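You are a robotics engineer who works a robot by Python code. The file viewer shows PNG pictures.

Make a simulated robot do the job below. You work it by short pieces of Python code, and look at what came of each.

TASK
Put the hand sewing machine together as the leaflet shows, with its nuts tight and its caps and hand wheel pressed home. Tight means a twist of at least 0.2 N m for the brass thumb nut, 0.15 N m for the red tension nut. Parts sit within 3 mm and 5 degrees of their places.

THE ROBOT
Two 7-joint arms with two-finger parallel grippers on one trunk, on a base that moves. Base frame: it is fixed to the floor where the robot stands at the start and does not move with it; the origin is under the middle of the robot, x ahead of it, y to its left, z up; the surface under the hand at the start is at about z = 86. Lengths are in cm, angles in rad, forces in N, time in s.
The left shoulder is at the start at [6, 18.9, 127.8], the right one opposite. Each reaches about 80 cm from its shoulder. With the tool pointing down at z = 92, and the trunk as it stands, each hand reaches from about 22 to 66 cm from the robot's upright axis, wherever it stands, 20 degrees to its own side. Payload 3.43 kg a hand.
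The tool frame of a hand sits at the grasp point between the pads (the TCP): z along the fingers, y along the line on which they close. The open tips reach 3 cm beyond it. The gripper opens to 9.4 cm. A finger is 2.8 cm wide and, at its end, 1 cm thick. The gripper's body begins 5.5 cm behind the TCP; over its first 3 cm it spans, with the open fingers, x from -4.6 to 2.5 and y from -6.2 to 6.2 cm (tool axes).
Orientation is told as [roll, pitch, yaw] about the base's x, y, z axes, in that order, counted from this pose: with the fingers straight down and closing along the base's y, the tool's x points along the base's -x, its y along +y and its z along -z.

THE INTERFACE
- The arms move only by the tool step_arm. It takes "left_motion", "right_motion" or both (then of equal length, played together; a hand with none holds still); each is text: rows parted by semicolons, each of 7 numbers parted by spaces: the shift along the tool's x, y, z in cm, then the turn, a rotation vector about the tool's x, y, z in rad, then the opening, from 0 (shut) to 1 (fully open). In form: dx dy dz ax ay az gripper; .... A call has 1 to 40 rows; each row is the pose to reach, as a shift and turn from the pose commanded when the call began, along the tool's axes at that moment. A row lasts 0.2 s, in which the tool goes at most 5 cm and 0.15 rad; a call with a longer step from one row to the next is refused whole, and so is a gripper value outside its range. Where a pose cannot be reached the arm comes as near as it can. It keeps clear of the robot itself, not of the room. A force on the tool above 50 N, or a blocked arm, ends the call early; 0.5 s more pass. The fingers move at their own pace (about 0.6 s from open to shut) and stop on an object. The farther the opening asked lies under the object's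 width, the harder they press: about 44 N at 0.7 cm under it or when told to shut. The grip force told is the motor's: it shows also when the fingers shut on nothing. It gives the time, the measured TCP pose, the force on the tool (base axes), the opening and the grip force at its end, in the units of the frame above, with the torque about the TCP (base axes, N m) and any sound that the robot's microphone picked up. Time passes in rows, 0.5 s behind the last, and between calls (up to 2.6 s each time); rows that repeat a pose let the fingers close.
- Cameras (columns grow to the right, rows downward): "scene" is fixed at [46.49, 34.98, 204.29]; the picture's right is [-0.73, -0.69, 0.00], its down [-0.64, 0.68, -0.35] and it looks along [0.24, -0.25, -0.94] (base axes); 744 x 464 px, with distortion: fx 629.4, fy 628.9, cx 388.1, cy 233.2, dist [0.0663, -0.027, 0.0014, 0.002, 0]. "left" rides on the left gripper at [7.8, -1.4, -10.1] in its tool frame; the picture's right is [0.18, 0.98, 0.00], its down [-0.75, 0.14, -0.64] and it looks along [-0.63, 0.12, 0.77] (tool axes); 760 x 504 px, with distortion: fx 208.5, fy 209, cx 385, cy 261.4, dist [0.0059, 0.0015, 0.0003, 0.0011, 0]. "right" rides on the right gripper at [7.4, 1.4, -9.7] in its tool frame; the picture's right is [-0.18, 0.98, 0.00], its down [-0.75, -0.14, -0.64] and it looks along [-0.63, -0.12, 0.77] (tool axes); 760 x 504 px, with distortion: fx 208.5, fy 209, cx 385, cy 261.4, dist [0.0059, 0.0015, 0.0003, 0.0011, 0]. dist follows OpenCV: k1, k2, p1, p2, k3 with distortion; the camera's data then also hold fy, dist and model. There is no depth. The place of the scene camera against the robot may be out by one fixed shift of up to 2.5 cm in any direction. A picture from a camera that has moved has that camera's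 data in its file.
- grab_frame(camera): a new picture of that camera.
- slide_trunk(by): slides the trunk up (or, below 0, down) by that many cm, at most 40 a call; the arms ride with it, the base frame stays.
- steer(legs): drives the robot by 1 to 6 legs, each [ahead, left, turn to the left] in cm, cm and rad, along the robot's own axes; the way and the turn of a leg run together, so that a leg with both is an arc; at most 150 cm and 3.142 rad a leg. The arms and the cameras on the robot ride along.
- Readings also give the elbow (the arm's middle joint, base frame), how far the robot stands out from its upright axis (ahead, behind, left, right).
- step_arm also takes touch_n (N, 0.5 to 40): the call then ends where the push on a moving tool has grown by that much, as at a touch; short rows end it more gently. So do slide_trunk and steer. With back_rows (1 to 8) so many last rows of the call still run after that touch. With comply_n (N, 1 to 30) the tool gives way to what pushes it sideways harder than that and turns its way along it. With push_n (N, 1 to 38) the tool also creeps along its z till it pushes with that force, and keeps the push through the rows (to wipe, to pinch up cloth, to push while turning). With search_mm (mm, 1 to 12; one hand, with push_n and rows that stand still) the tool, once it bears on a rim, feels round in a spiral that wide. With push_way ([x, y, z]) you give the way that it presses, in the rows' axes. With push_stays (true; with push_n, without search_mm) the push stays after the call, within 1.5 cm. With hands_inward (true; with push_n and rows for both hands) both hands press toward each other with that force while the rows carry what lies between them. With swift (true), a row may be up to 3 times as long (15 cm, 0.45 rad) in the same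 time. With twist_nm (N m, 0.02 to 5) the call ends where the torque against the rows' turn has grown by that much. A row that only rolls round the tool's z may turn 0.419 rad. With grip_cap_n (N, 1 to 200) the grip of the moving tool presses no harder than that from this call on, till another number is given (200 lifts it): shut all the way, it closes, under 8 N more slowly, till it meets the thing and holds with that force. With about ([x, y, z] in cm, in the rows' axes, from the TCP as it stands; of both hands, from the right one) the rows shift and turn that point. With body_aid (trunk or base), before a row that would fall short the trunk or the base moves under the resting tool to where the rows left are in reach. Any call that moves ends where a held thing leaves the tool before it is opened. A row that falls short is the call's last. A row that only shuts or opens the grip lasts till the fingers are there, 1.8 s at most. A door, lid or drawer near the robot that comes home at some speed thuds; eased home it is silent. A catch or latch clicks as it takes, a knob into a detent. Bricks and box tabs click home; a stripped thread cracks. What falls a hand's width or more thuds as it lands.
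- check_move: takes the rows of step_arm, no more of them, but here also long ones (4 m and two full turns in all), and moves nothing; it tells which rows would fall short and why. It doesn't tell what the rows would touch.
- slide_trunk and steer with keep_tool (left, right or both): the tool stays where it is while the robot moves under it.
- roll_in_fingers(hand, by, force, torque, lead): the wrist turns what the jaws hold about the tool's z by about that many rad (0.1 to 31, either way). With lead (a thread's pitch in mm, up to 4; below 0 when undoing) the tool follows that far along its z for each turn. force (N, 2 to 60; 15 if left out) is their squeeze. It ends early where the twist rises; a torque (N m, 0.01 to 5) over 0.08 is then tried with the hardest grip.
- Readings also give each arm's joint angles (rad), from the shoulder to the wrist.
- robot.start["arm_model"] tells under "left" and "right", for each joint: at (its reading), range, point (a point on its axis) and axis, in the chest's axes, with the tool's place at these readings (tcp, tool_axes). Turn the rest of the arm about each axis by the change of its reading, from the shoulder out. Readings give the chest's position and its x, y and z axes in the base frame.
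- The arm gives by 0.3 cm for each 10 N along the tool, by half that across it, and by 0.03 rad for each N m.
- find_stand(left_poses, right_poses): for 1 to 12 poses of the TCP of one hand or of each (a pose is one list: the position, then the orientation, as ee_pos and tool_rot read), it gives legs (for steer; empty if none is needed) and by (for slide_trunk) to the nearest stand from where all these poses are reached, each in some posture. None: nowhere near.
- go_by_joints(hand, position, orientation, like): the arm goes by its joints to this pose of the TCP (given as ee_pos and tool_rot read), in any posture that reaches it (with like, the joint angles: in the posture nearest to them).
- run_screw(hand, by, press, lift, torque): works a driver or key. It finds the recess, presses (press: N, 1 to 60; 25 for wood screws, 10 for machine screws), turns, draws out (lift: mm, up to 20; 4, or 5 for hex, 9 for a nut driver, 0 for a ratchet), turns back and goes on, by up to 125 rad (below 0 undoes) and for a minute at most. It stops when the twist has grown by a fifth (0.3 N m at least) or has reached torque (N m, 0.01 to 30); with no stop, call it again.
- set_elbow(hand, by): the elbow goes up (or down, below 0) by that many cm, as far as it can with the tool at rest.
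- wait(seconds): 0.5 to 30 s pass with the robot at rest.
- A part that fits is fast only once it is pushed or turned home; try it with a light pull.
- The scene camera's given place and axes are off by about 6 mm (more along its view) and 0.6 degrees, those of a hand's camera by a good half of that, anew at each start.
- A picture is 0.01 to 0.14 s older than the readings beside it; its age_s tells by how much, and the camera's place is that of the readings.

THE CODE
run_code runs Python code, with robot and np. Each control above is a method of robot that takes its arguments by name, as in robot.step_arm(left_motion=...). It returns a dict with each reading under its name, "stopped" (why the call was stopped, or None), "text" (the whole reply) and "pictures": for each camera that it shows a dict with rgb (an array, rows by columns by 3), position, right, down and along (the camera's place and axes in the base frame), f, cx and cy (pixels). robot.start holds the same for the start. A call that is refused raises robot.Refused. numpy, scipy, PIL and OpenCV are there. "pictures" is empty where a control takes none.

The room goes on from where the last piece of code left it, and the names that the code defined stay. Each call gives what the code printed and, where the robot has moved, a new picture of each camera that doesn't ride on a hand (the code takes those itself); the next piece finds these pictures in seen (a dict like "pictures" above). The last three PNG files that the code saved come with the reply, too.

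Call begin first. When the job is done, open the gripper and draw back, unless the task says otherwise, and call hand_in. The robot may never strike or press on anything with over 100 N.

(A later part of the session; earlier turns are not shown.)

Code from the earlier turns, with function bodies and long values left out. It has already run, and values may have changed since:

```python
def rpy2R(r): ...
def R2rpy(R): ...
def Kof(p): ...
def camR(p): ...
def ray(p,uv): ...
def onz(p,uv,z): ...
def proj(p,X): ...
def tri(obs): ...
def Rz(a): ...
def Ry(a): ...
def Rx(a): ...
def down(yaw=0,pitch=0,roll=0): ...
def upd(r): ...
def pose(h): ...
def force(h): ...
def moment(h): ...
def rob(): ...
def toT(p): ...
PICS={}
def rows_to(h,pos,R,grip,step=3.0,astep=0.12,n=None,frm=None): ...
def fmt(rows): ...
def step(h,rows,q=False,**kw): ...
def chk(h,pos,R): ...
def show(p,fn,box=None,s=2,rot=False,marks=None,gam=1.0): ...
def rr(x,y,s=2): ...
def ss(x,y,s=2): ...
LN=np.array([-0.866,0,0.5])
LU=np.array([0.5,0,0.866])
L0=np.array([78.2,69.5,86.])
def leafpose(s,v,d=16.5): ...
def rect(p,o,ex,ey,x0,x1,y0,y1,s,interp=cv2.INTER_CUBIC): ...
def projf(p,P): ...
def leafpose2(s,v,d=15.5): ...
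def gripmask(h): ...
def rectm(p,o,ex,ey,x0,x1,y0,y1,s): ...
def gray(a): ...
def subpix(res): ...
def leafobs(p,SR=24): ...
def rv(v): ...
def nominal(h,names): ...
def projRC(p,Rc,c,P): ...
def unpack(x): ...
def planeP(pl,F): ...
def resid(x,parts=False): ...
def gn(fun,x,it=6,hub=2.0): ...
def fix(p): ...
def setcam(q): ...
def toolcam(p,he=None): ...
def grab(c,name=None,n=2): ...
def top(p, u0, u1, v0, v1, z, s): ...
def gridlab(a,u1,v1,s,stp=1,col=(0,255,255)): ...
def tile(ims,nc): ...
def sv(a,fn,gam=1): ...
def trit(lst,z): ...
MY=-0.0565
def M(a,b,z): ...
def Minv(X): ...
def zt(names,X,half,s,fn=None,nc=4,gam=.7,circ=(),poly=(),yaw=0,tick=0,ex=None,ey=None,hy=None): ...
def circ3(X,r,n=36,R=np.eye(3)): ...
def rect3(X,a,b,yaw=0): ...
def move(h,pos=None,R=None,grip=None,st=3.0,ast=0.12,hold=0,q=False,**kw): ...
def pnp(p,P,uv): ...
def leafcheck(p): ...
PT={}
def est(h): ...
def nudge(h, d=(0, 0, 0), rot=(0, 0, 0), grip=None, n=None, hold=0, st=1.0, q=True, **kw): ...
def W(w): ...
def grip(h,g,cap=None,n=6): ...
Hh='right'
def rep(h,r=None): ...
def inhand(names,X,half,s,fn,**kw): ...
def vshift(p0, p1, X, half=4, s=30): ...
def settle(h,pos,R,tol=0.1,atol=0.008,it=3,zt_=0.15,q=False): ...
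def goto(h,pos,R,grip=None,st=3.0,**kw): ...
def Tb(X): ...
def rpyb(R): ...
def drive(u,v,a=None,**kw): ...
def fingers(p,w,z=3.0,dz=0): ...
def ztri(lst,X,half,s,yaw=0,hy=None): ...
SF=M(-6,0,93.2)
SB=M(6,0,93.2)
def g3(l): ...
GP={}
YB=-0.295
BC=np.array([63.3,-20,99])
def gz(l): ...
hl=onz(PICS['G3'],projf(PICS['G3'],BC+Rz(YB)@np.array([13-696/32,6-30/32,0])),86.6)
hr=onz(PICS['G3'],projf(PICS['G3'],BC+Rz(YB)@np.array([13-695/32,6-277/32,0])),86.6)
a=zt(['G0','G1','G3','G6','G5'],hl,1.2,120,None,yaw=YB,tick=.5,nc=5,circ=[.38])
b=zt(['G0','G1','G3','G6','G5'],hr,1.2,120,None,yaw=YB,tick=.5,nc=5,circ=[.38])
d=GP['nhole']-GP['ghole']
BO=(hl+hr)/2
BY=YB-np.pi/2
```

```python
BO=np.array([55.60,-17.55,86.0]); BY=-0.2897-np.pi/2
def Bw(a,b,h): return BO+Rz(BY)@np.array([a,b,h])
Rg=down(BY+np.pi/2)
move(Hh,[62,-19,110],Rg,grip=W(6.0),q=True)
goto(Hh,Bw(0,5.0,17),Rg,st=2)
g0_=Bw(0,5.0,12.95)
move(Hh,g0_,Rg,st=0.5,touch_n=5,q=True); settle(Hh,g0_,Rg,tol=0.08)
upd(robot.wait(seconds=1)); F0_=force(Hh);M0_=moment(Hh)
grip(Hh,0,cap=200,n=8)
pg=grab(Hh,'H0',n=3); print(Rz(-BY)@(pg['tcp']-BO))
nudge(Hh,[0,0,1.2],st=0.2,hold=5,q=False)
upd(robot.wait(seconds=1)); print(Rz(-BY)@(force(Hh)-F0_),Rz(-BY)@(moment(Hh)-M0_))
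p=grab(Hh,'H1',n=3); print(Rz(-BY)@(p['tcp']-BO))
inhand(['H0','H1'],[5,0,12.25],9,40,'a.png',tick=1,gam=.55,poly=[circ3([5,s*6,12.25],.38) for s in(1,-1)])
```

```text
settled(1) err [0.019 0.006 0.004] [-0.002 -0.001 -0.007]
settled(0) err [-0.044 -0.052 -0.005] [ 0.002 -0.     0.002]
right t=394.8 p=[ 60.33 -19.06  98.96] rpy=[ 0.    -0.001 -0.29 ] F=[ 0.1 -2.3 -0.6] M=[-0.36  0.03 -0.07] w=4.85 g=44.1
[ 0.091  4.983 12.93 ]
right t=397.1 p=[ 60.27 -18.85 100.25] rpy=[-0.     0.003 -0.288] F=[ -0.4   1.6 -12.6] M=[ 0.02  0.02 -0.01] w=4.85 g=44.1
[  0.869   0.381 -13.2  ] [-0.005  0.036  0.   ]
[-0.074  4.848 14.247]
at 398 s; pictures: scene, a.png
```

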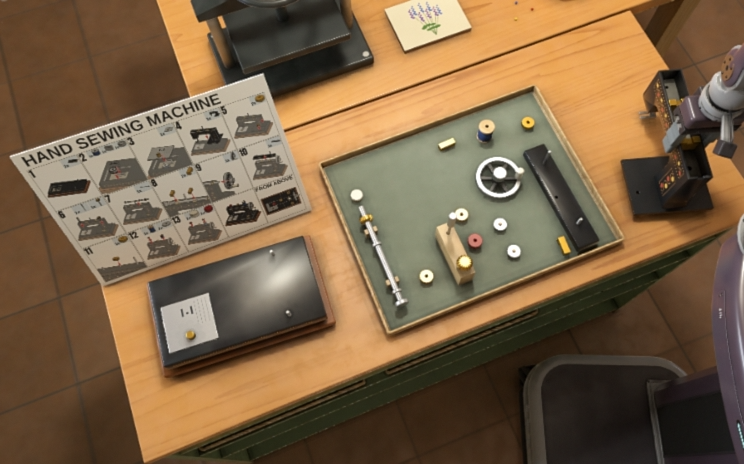

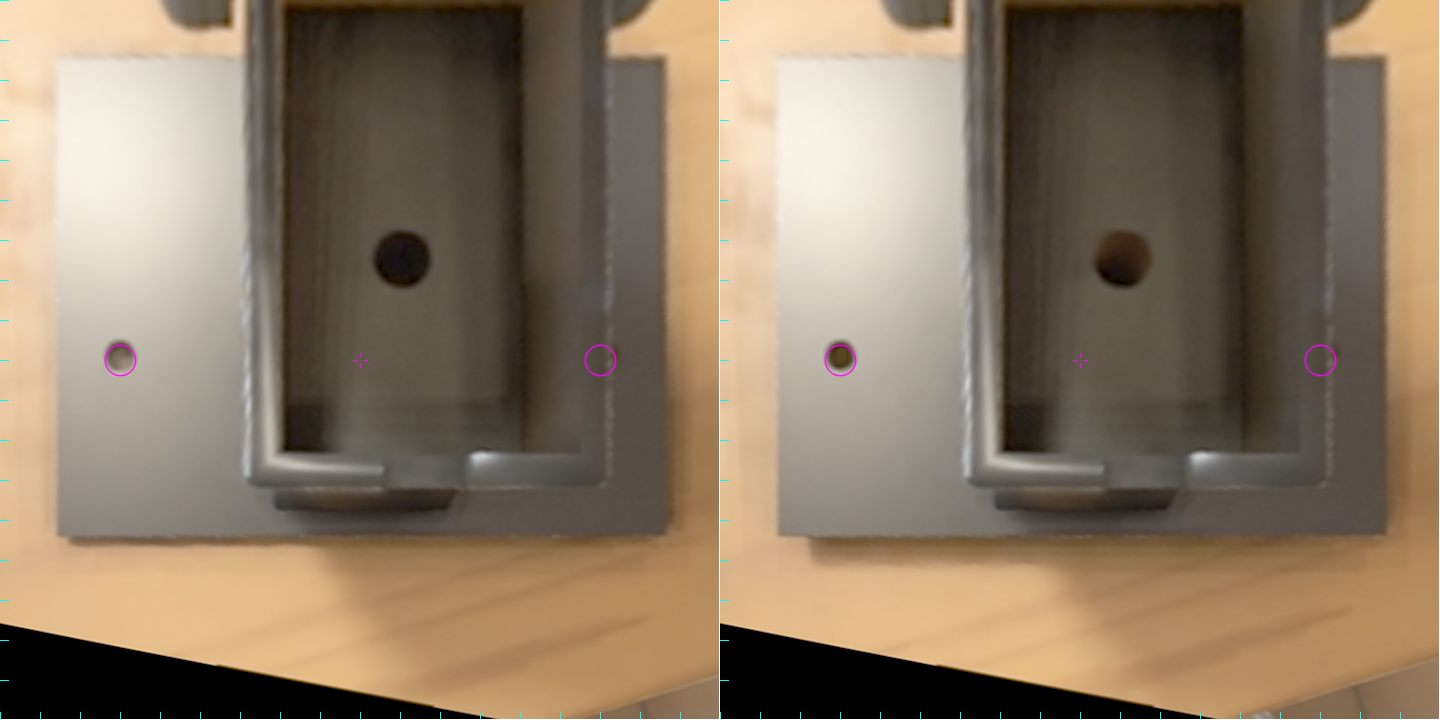

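```python
show(PICS['H1'],'r.png',box=(320,130,480,300),s=6,rot=True,gam=.6)
zt([toolcam(PICS['H1'])],[1.4,0,0.5],4.5,110,'a.png',ex=[0,-1,0],ey=[0,0,1],tick=.5,gam=.6,hy=3.5)
nudge(Hh,[0,0,-1.5],st=0.1,touch_n=11,q=False)
```

```text
right t=401.3 p=[ 60.25 -18.93  98.98] rpy=[ 0.003  0.003 -0.289] F=[-0.1 -1.2 -4. ] M=[ 0.34 -0.01  0.04] w=4.85 g=44.4
at 401 s; pictures: scene, r.png, a.png
```

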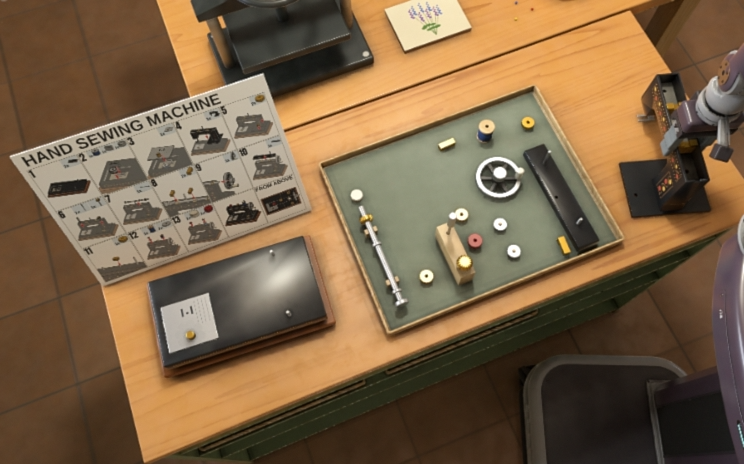

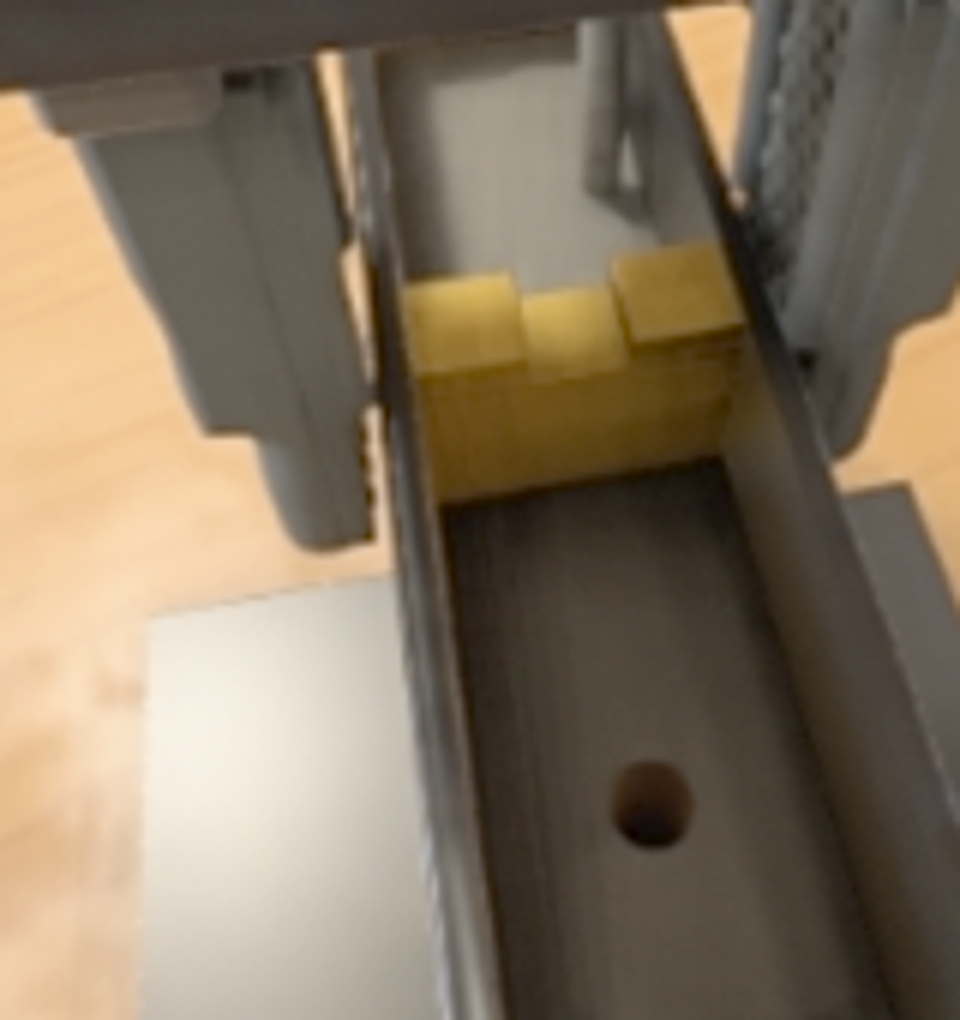

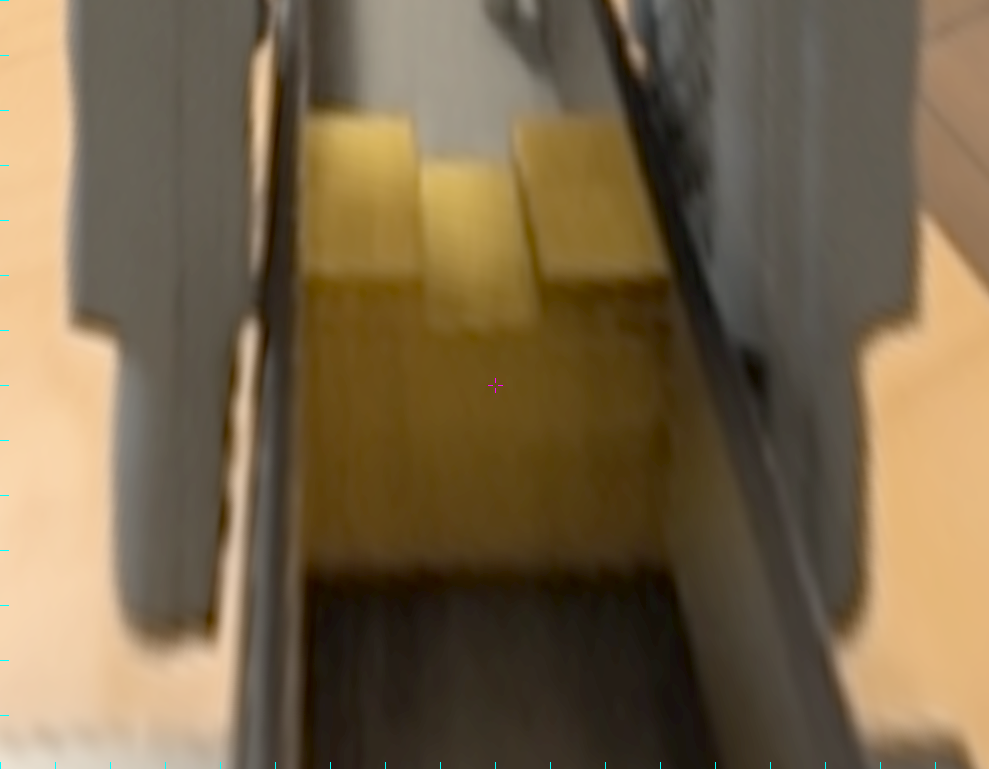

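```python
nudge(Hh,[0,0,-0.1],hold=2,q=False)
grip(Hh,W(6.0),n=5)
nudge(Hh,[0,0,0.7],hold=2)
g0_=Bw(0,4.9,13.6); settle(Hh,g0_,Rg,tol=0.08)
grip(Hh,0,cap=200,n=8)
pg=grab(Hh,'H0',n=3); print(Rz(-BY)@(pg['tcp']-BO))
nudge(Hh,[0,0,1.2],st=0.2,hold=5,q=False)
p=grab(Hh,'H1',n=3); print(Rz(-BY)@(p['tcp']-BO))
zf=pg['tcp'][2]-86.7
inhand(['H0','H1'],[4.9,0,zf],9,40,'a.png',tick=1,gam=.55,poly=[circ3([4.9,s*6,zf],.38) for s in(1,-1)])
zt([toolcam(PICS['H1'])],[1.4,0,0.5],4.5,80,'b.png',ex=[0,-1,0],ey=[0,0,1],tick=.5,gam=.6,hy=3.5)
```

```text
right t=402.0 p=[ 60.25 -18.93  98.98] rpy=[ 0.003  0.001 -0.289] F=[-0.1 -3.1 -1.8] M=[-0.48 -0.03 -0.05] w=4.85 g=43.9
right t=404.3 p=[ 60.21 -19.02  99.07] rpy=[ 0.003  0.003 -0.289] F=[ 0.1 -0.6  0.2] M=[ 0.02 -0.01  0.  ] w=6.03 g=0.0
settled(1) err [-0.014  0.021 -0.008] [0.003 0.001 0.   ]
right t=407.5 p=[ 60.27 -18.89  99.71] rpy=[ 0.    -0.007 -0.289] F=[ 0.1 -0.6  2.9] M=[ 0.29 -0.35  0.08] w=4.37 g=44.4
[-0.02   4.791 13.594]
right t=409.8 p=[ 60.34 -19.06 100.92] rpy=[ 0.003 -0.002 -0.289] F=[  0.2  -0.1 -13.4] M=[ 0.    0.07 -0.01] w=4.37 g=44.0
[ 0.087  4.898 14.874]
at 410 s; pictures: scene, a.png, b.png
```

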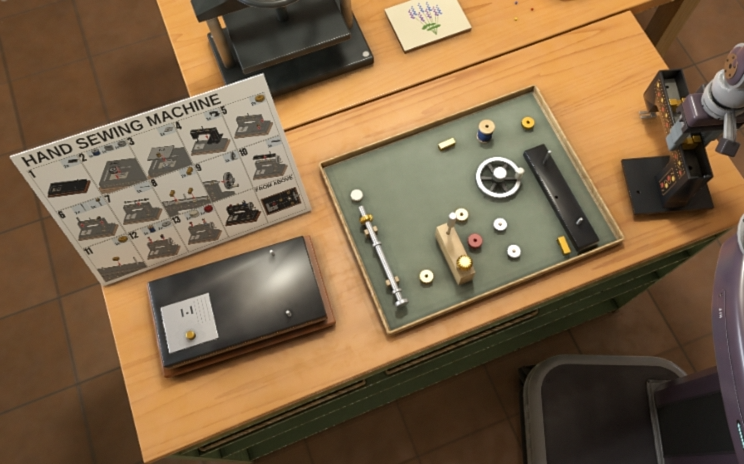

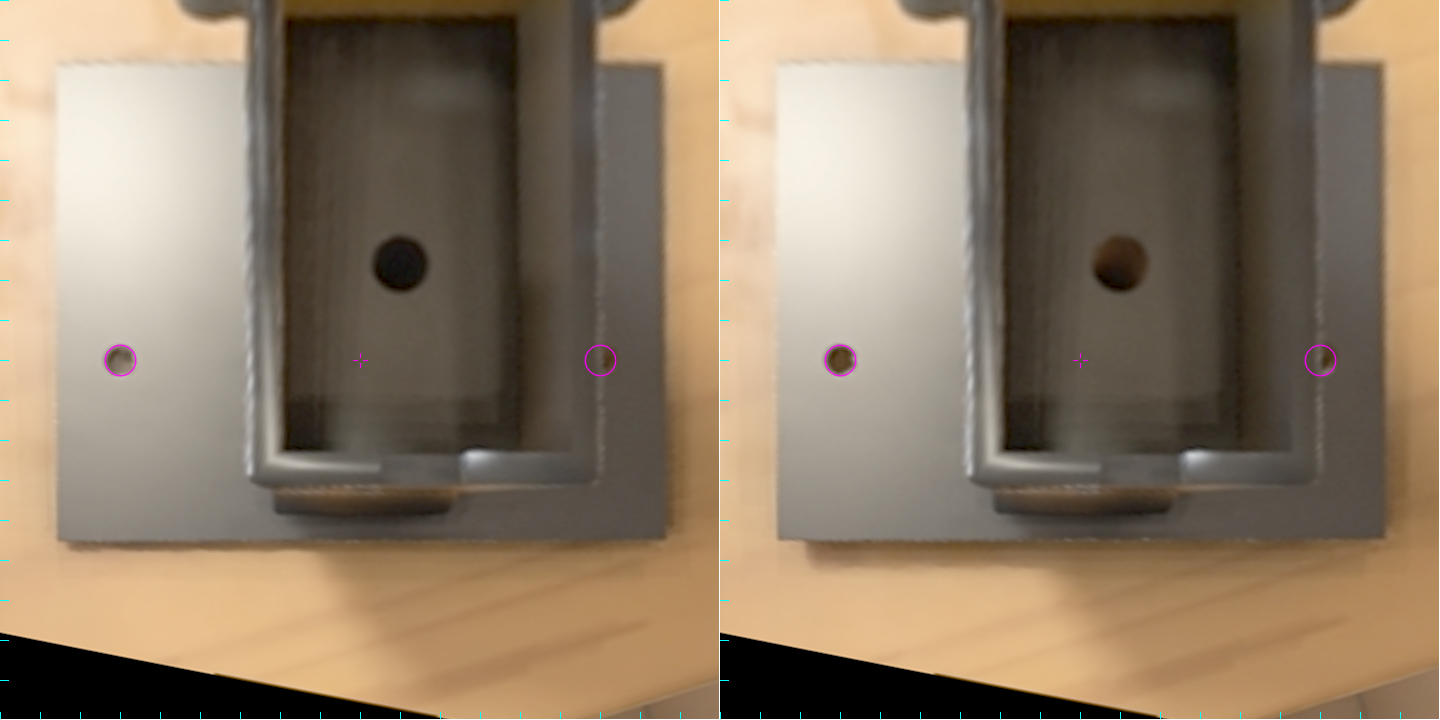

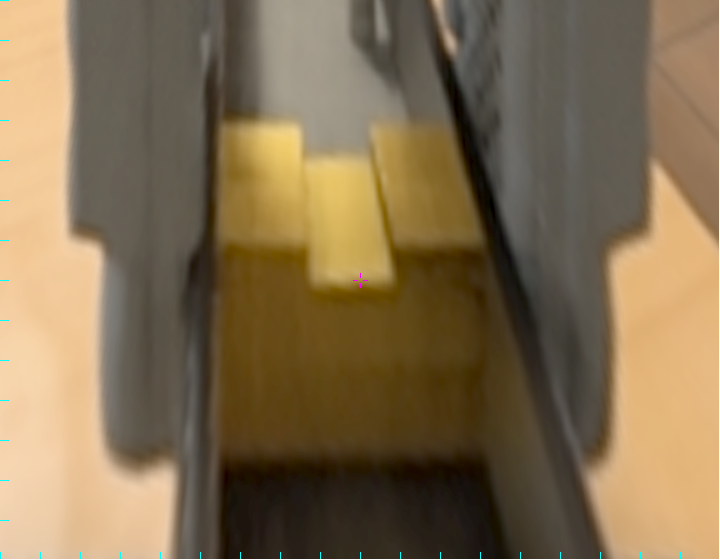

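```python
p0,_=pose(Hh)
move(Hh,[p0[0],p0[1],118],Rg,st=1.5,q=True)
RB=down(MY+np.pi/2)
move(Hh,[62,2,118],RB,st=1.5,ast=0.07,q=False)
drive(15.0,44)
rep(Hh)
tgt=M(0,4.9,0)
move(Hh,[tgt[0],tgt[1],116],RB,st=1.5,q=True)
goto(Hh,[tgt[0],tgt[1],108.0],RB,st=1,tol=0.08,atol=0.004)
p=grab(Hh,'H2',n=3)
inhand(['H1','H2'],[4.9,0,zf],9,40,'a.png',tick=1,gam=.55,poly=[circ3([4.9,s*6,zf],.38) for s in(1,-1)])
show(p,'r.png',box=(250,0,550,250),s=4,rot=True,gam=.6,marks=[SF,SB])
```

```text
right t=418.5 p=[ 61.96   1.94 118.  ] rpy=[0.006 0.001 1.512] F=[ -0.6   1.3 -12.8] M=[-0.02  0.05 -0.02] w=4.37 g=43.6
robot [14.32  44.033  1.195] None [32.2, 26.4, 30.6, 45.2]
right t=423.3 p=[ 61.12  54.1  117.99] rpy=[0.005 0.001 1.519] F=[  0.2  -0.7 -13.2] M=[-0.04 -0.02 -0.02] w=4.37 g=43.9
settled(3) err [-0.04  -0.019  0.062] [ 0.002 -0.003  0.002]
at 430 s; pictures: scene, a.png, r.png
```

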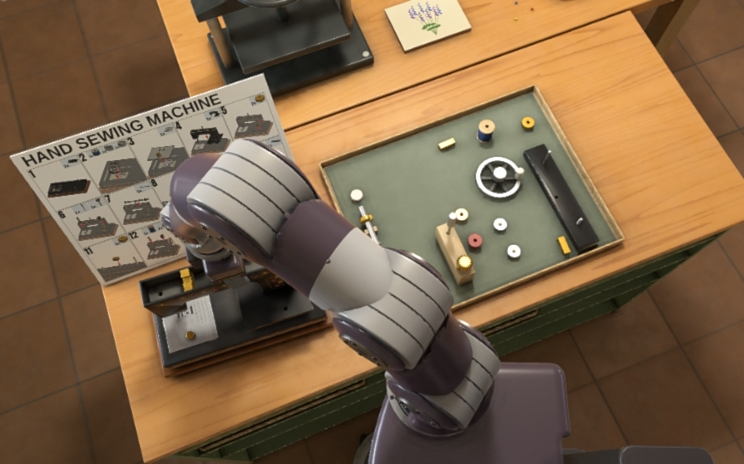

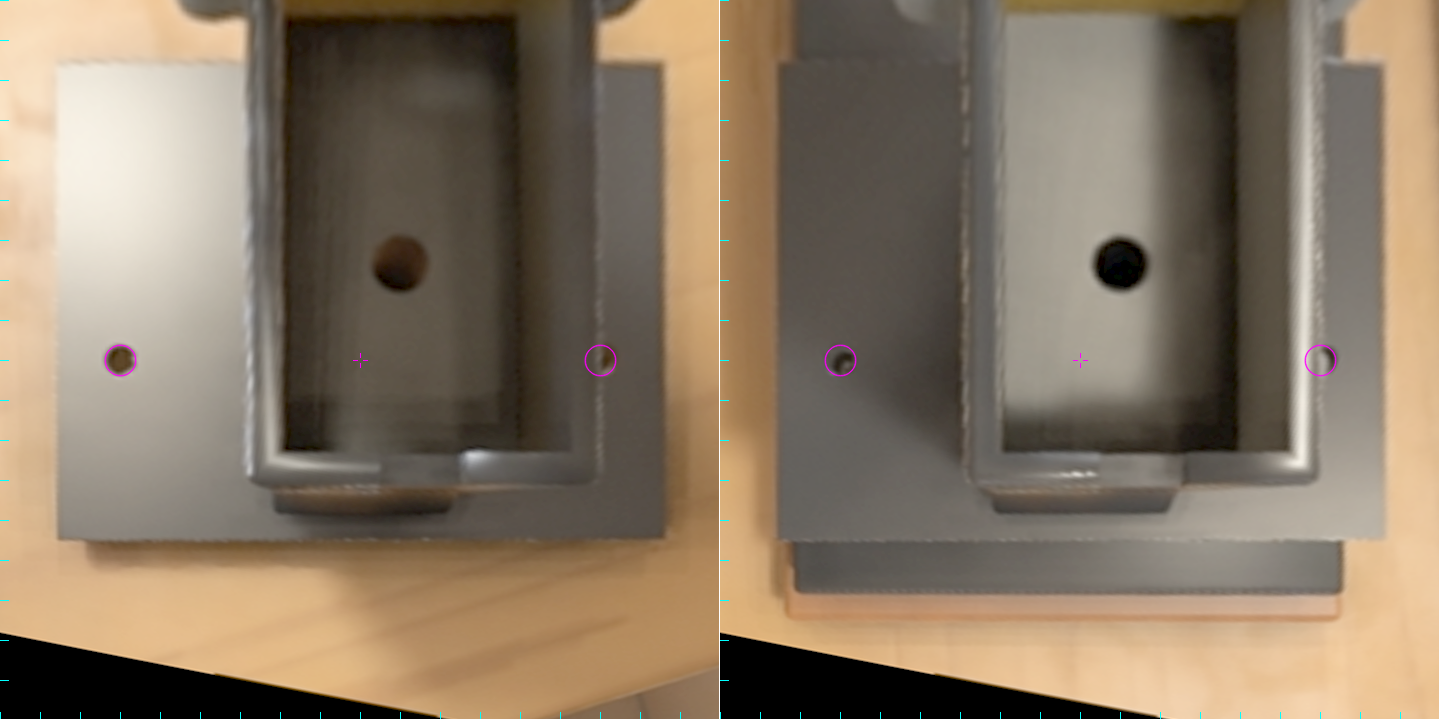

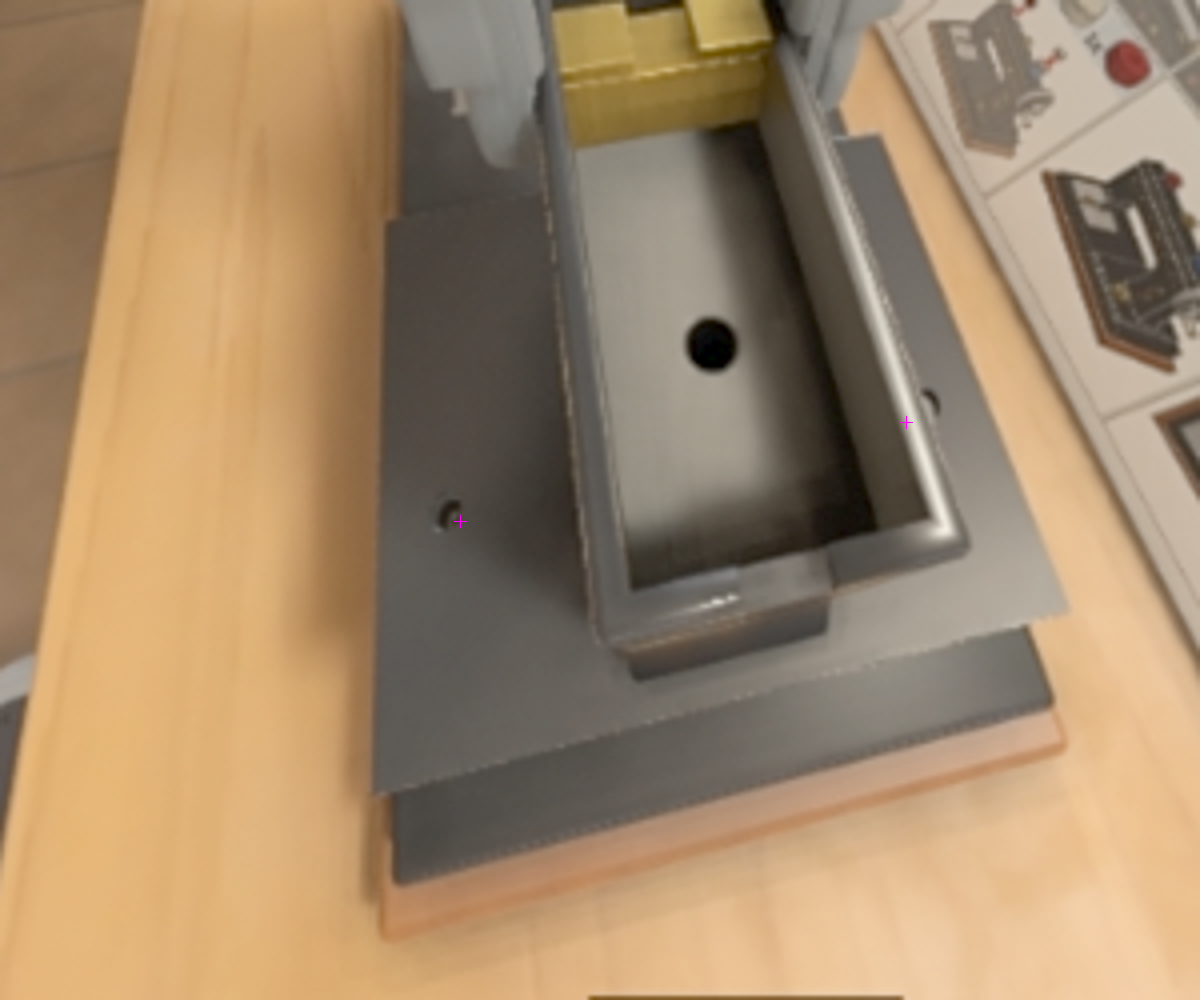

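```python
goto(Hh,[tgt[0],tgt[1],107.3],RB,st=0.5,tol=0.07,atol=0.004)
r=nudge(Hh,[0,0,-3.0],st=0.12,touch_n=4,q=False)
p=grab(Hh,'H3',n=3); print(Minv(p['tcp']),R2rpy(p['R']))
a=inhand(['H3'],[4.9,6,zf],1.2,200,None,tick=.5,gam=.5,circ=[.38],poly=[circ3(p['R'].T@(SF-p['tcp']),.3)])
b=inhand(['H3'],[4.9,-6,zf],1.2,200,None,tick=.5,gam=.5,circ=[.38],poly=[circ3(p['R'].T@(SB-p['tcp']),.3)])
sv(np.hstack([a,b]),'a.png')
zt(['H3'],M(0,-5,90.85),3,60,'b.png',yaw=MY,hy=9.5,poly=[rect3(M(0,8.5,90.85),16.2,29.44,MY)],tick=1)
```

```text
settled(3) err [ 0.033  0.021 -0.027] [ 0.004 -0.001  0.002]
right t=437.9 p=[ 64.3   64.01 104.67] rpy=[ 0.    -0.001  1.514] F=[  0.1  -0.  -11.9] M=[-0.02  0.04 -0.01] w=4.37 g=44.4 | stopped in row 25 (right hand): the force on the tool changed by as much as was asked; the commanded pose now lies on the row's line, as far along as the tool got
[  0.047   4.867 104.647] [ 0.    -0.001  1.514]
at 438 s; pictures: scene, a.png, b.png
```

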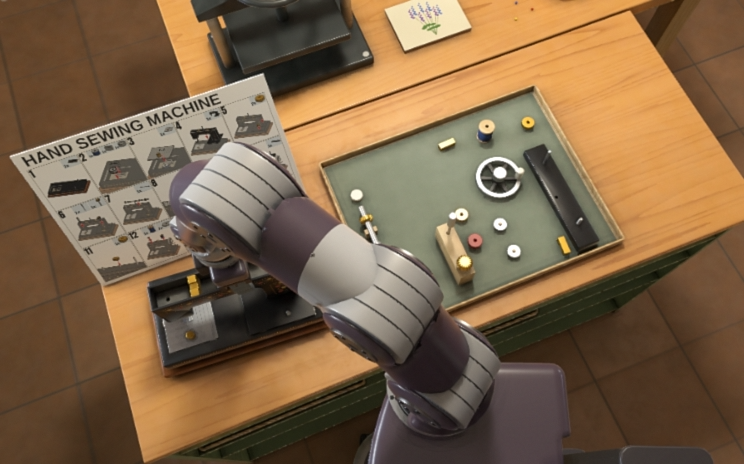

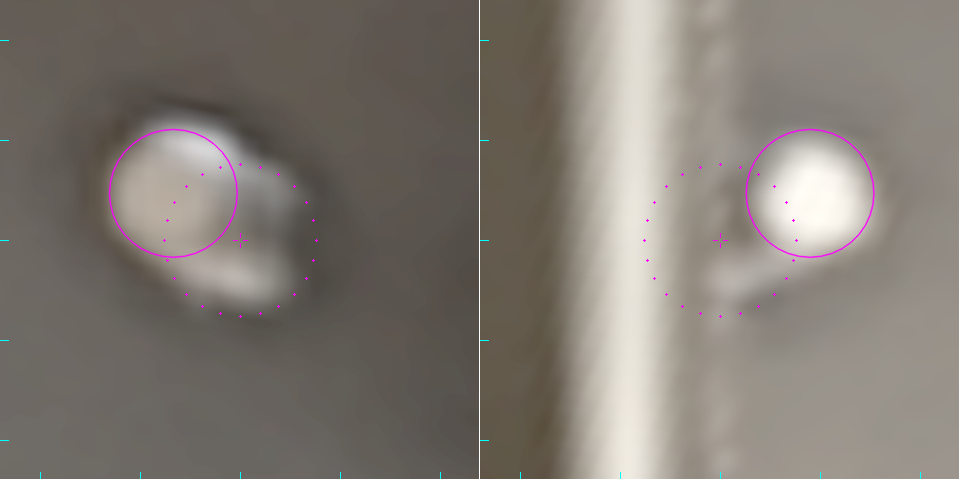

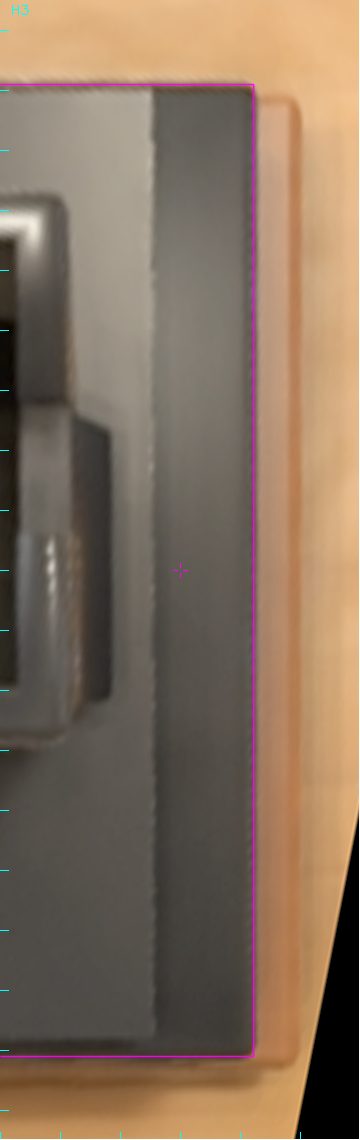

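```python
r=nudge(Hh,[0,0,-0.8],st=0.06,touch_n=13,q=False)
upd(robot.wait(seconds=0.5)); rep(Hh)
if force(Hh)[2]<-5: nudge(Hh,[0,0,-0.2],hold=2,q=False)
grip(Hh,W(6.2),n=5)
nudge(Hh,[0,0,9],q=False)
move(Hh,M(-1,9,114),down(MY),grip=1.0,q=True,hold=2); grab(Hh,'H4',n=3)
move(Hh,M(8,9,114),down(MY),q=True,hold=2); grab(Hh,'H5',n=3)
def Bm(a,b,h): return M(a,b,90.9+h)
pl=[circ3(Bm(0,0,10.08),.38),circ3(Bm(0,17.4,10.08),.25),circ3(Bm(1.15,8.45,16.4),.3),rect3(Bm(0,8.12,12.75),4.2,22.65,MY),circ3(SF,.3),circ3(SB,.3)]
zt(['H4','H5'],Bm(0,8,10),14,55,'a.png',yaw=MY,hy=7,nc=1,poly=pl,tick=1,gam=.55)
```

```text
right t=439.7 p=[ 64.35  64.17 104.58] rpy=[-0.002  0.001  1.512] F=[  0.2  -1.1 -10.6] M=[-0.02  0.1  -0.01] w=4.37 g=44.6 | stopped in row 6 (right hand): the force on the tool changed by as much as was asked; the commanded pose now lies on the row's line, as far along as the tool got
right t=440.2 p=[ 64.36  64.18 104.59] rpy=[0.    0.001 1.512] F=[ -0.6  -1.2 -12.2] M=[-0.01  0.04  0.  ] w=4.37 g=43.4
right t=440.8 p=[ 64.39  64.16 104.58] rpy=[-0.002  0.001  1.512] F=[-1.4  0.4 -4.2] M=[ 0.23  0.44 -0.04] w=4.37 g=43.6
right t=443.4 p=[ 64.37  64.19 104.61] rpy=[-0.002  0.003  1.513] F=[ 0.3 -0.2  0.9] M=[0.01 0.   0.02] w=6.2 g=0.1
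right t=445.6 p=[ 64.37  64.05 113.77] rpy=[-0.004  0.001  1.513] F=[-0.1 -0.2  0.9] M=[-0.01  0.02  0.02] w=6.2 g=0.0
at 450 s; pictures: scene, a.png
```

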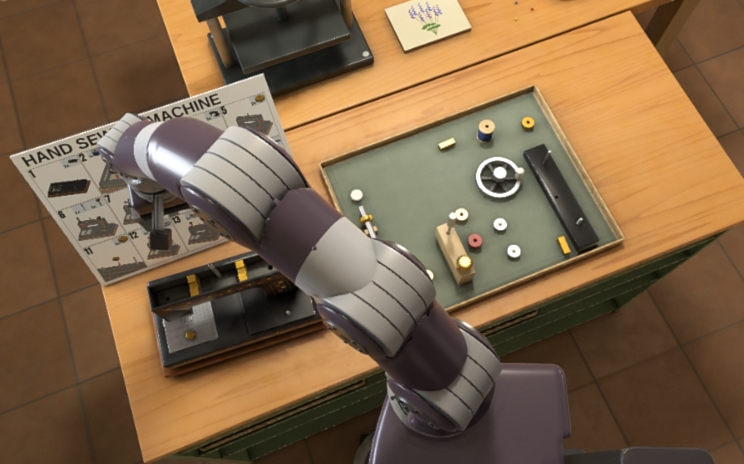

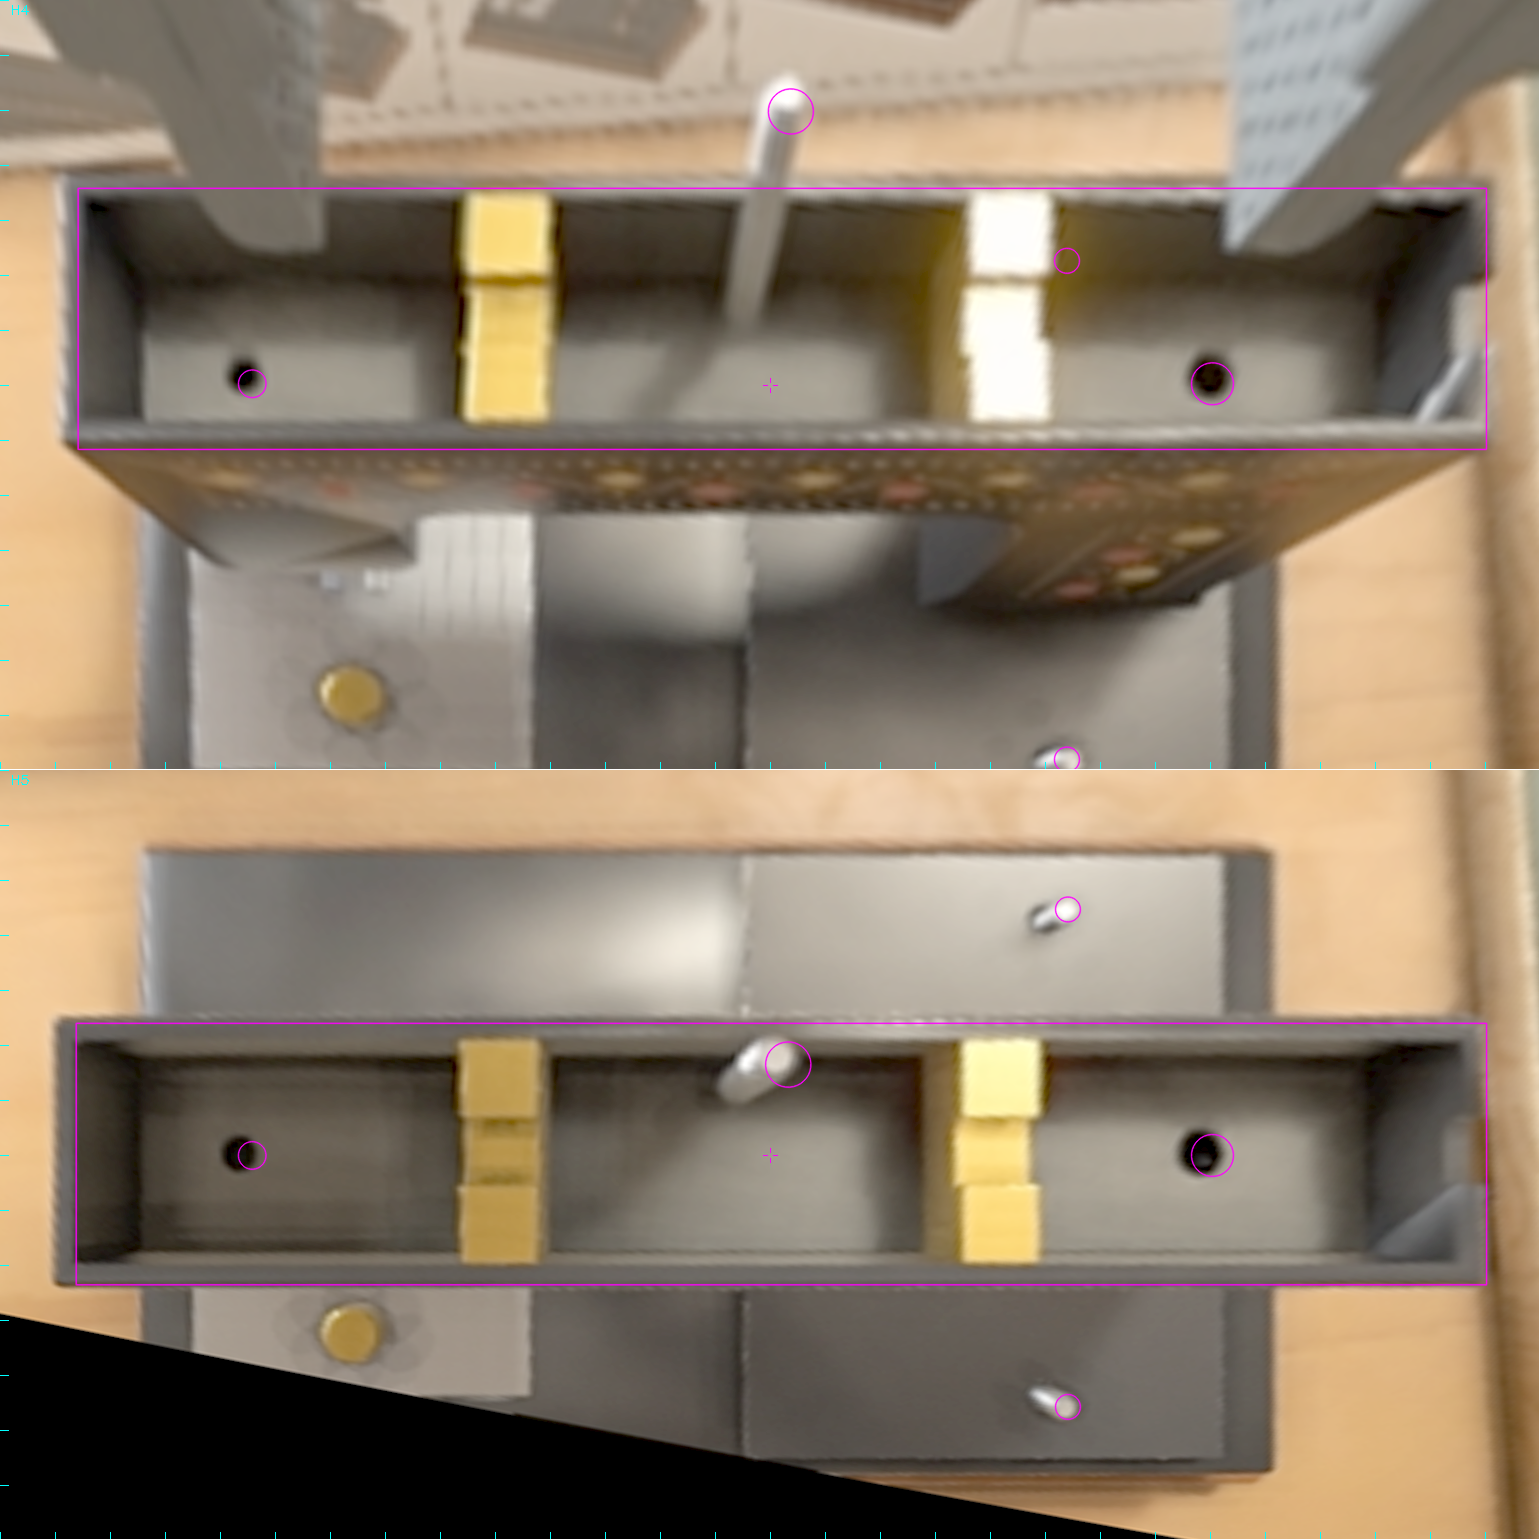

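```python
def RF(x,y,z):
    c=rob(); return np.array([c[0],c[1],0])+Rz(c[2])@np.array([x,y,z])
hd=rob()[2]
move(Hh,[58,62,118],down(0.6),q=True)
move(Hh,RF(42,-10,118),down(hd),grip=W(2.6),q=True,hold=2)
Rl_=down(hd-np.pi/2,-0.6)
print(chk('left',RF(40,10,132),Rl_))
rep('left');print(RF(40,10,132))
```

```text
left hand would fall short: row 7, 8 (row 7: joint 6 at its end (1 is at the shoulder); short by 2.8 cm and 0.209 rad; another posture of the arm reaches the last pose; with body_aid the robot looks for a place from which the rows are in reach)
left t=454.4 p=[  1.71  78.16 122.15] rpy=[0.    0.002 1.213] F=[ 0.5  0.  -0.2] M=[-0.04 -0.01  0.01] w=9.41 g=0.0
[ 19.695  84.92  132.   ]
at 454 s; pictures: scene
```

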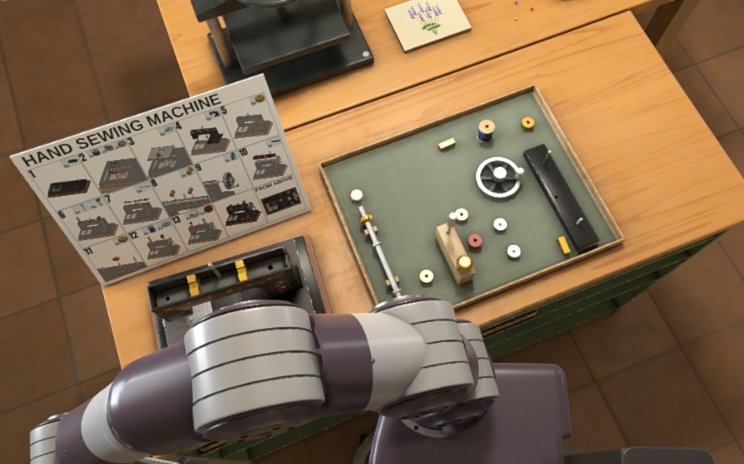

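```python
move(Hh,RF(42,-6,104),down(hd),q=True,hold=2)
Rl_=down(hd-np.pi/2,-0.7)
print(chk('left',RF(40,9,114),Rl_))
move('left',RF(40,10,114),Rl_,q=True,hold=2)
pL=grab('left','K0',n=4); tR,RR=est(Hh)
show(pL,'r.png',box=(180,0,580,330),s=3,rot=True,gam=.6)
zt([pL],tR+RR@np.array([0,2,-6]),13,40,'a.png',ex=RR[:,0],ey=RR[:,2],tick=1,hy=12,gam=.6)
print(RR.T@(pL['position']-tR))
```

```text
every row is in reach
[  3.502  28.568 -12.877]
at 459 s; pictures: scene, r.png, a.png
```

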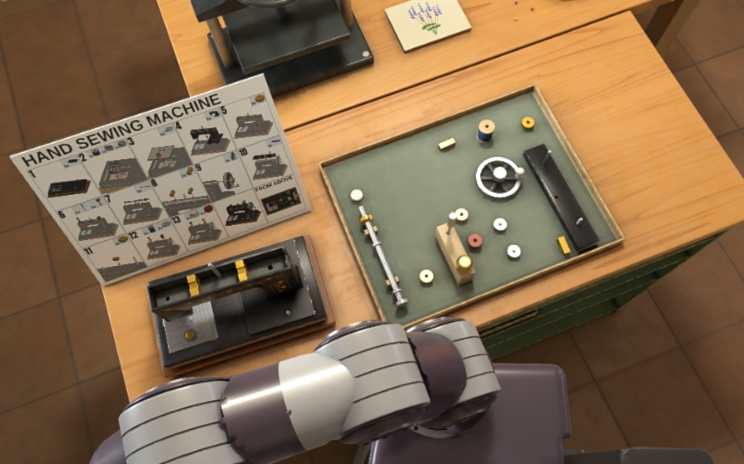

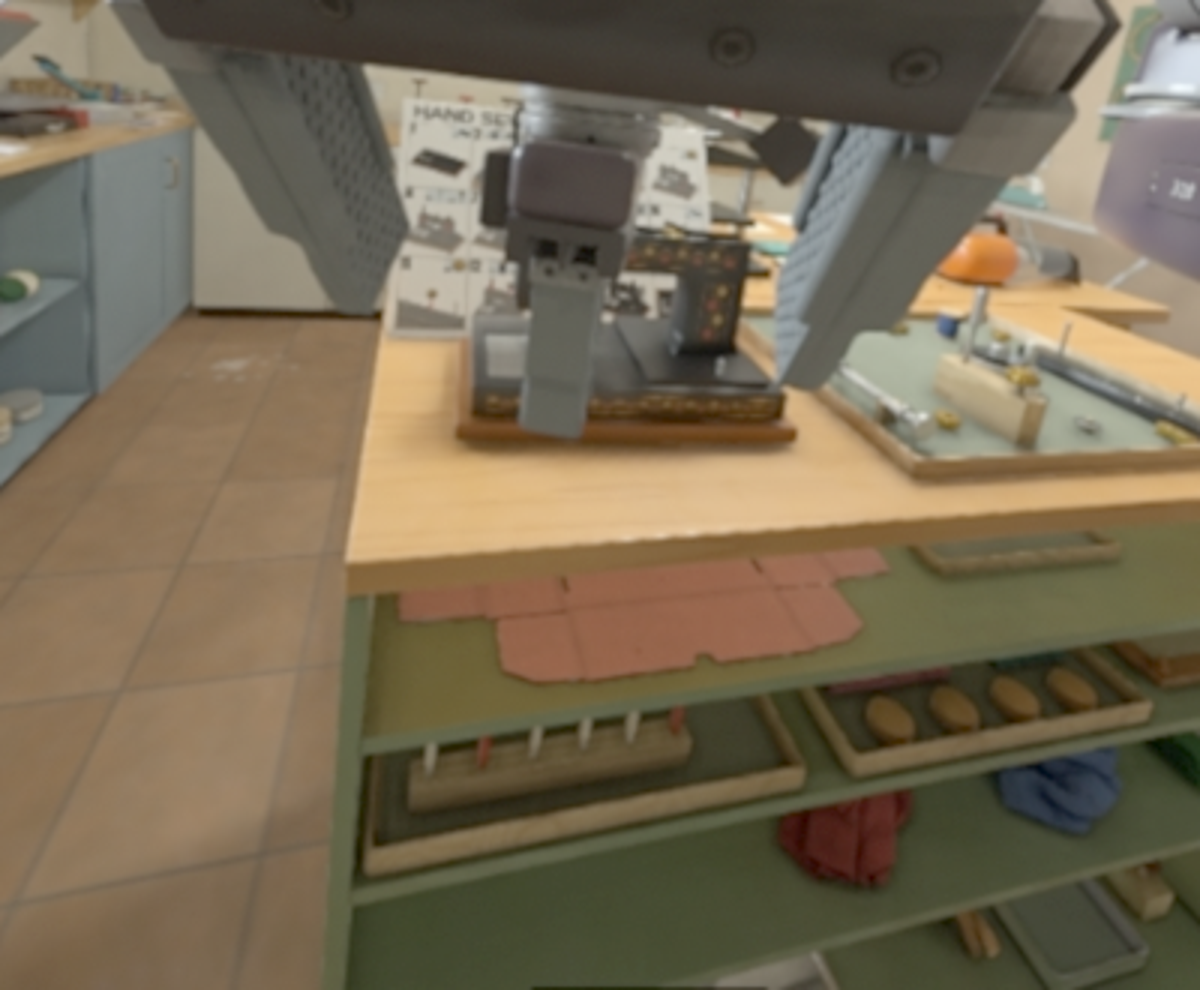

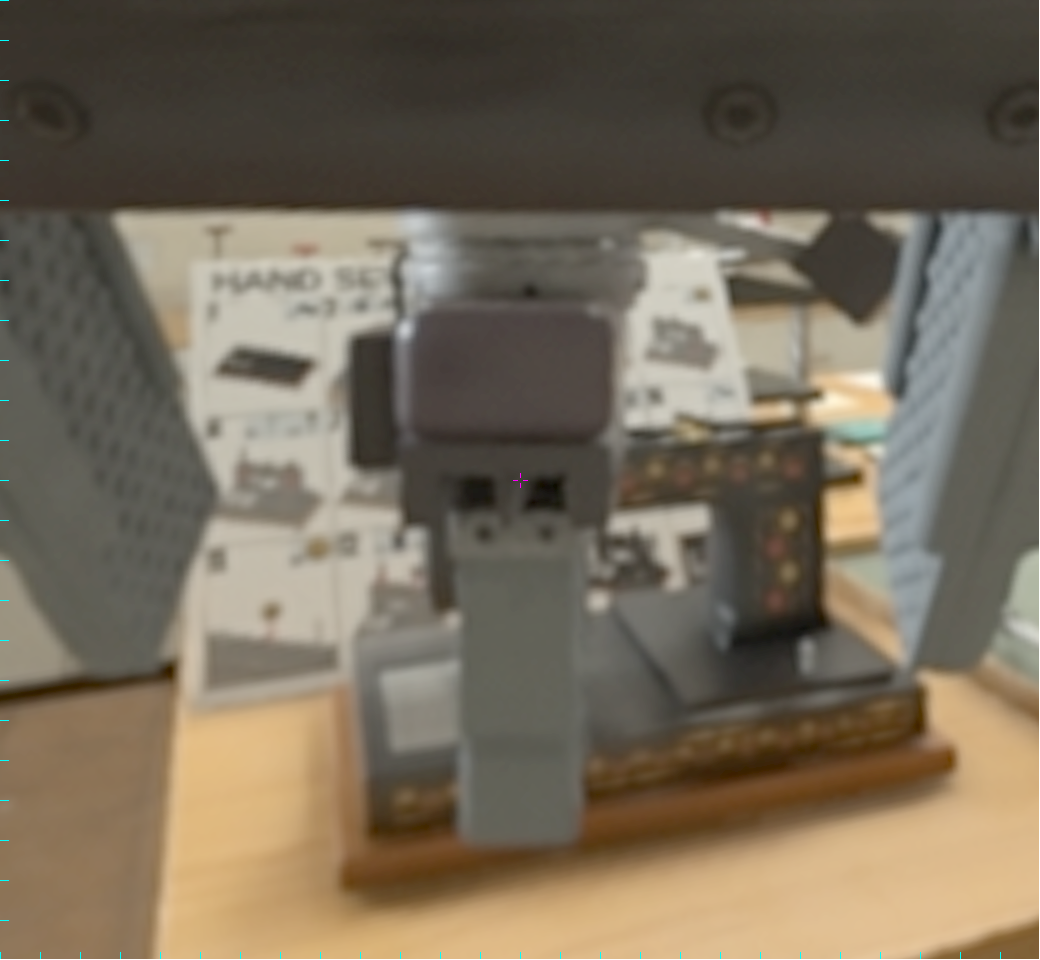

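```python
move('left',RF(34,26,122),down(hd),q=True)
move(Hh,RF(42,-10,116),down(hd),q=True)
move(Hh,[54,44,112],down(0.3),q=True,grip=1.0)
drive(15.0,30)
move(Hh,[62,36,106],down(0),q=True,hold=2); grab(Hh,'N0',n=3)
move(Hh,[72,20,104],down(0),q=True,hold=2); grab(Hh,'N1',n=3)
a=zt(['N0','C1','T0'],PT['nut1'],1.8,120,None,circ=[1.3,.3],tick=.5,gam=1)
b=zt(['N1','T3','T1'],PT['nut2'],1.8,120,None,circ=[1.3,.3],tick=.5,gam=1)
c=zt(['D0','D1','D2'],PT['nut3'],1.8,120,None,circ=[1.3,.3],tick=.5,gam=1)
sv(np.vstack([a,b,c]),'a.png')
a=rect(PICS['LFa1'],L0+LN*0.55,[0,-1,0],-LU,16.3,19.3,-28,-25.7,200); b=rect(PICS['LFc0'],L0+LN*0.75,[0,-1,0],-LU,-15.3,-12.3,-10.7,-8.4,200)
sv(np.hstack([a[:455,:595],b[:455,:595]]),'b.png',.7)
```

```text
robot [14.813 29.665  1.204] None [38.8, 25.7, 32.4, 41.9]
at 473 s; pictures: scene, a.png, b.png
```

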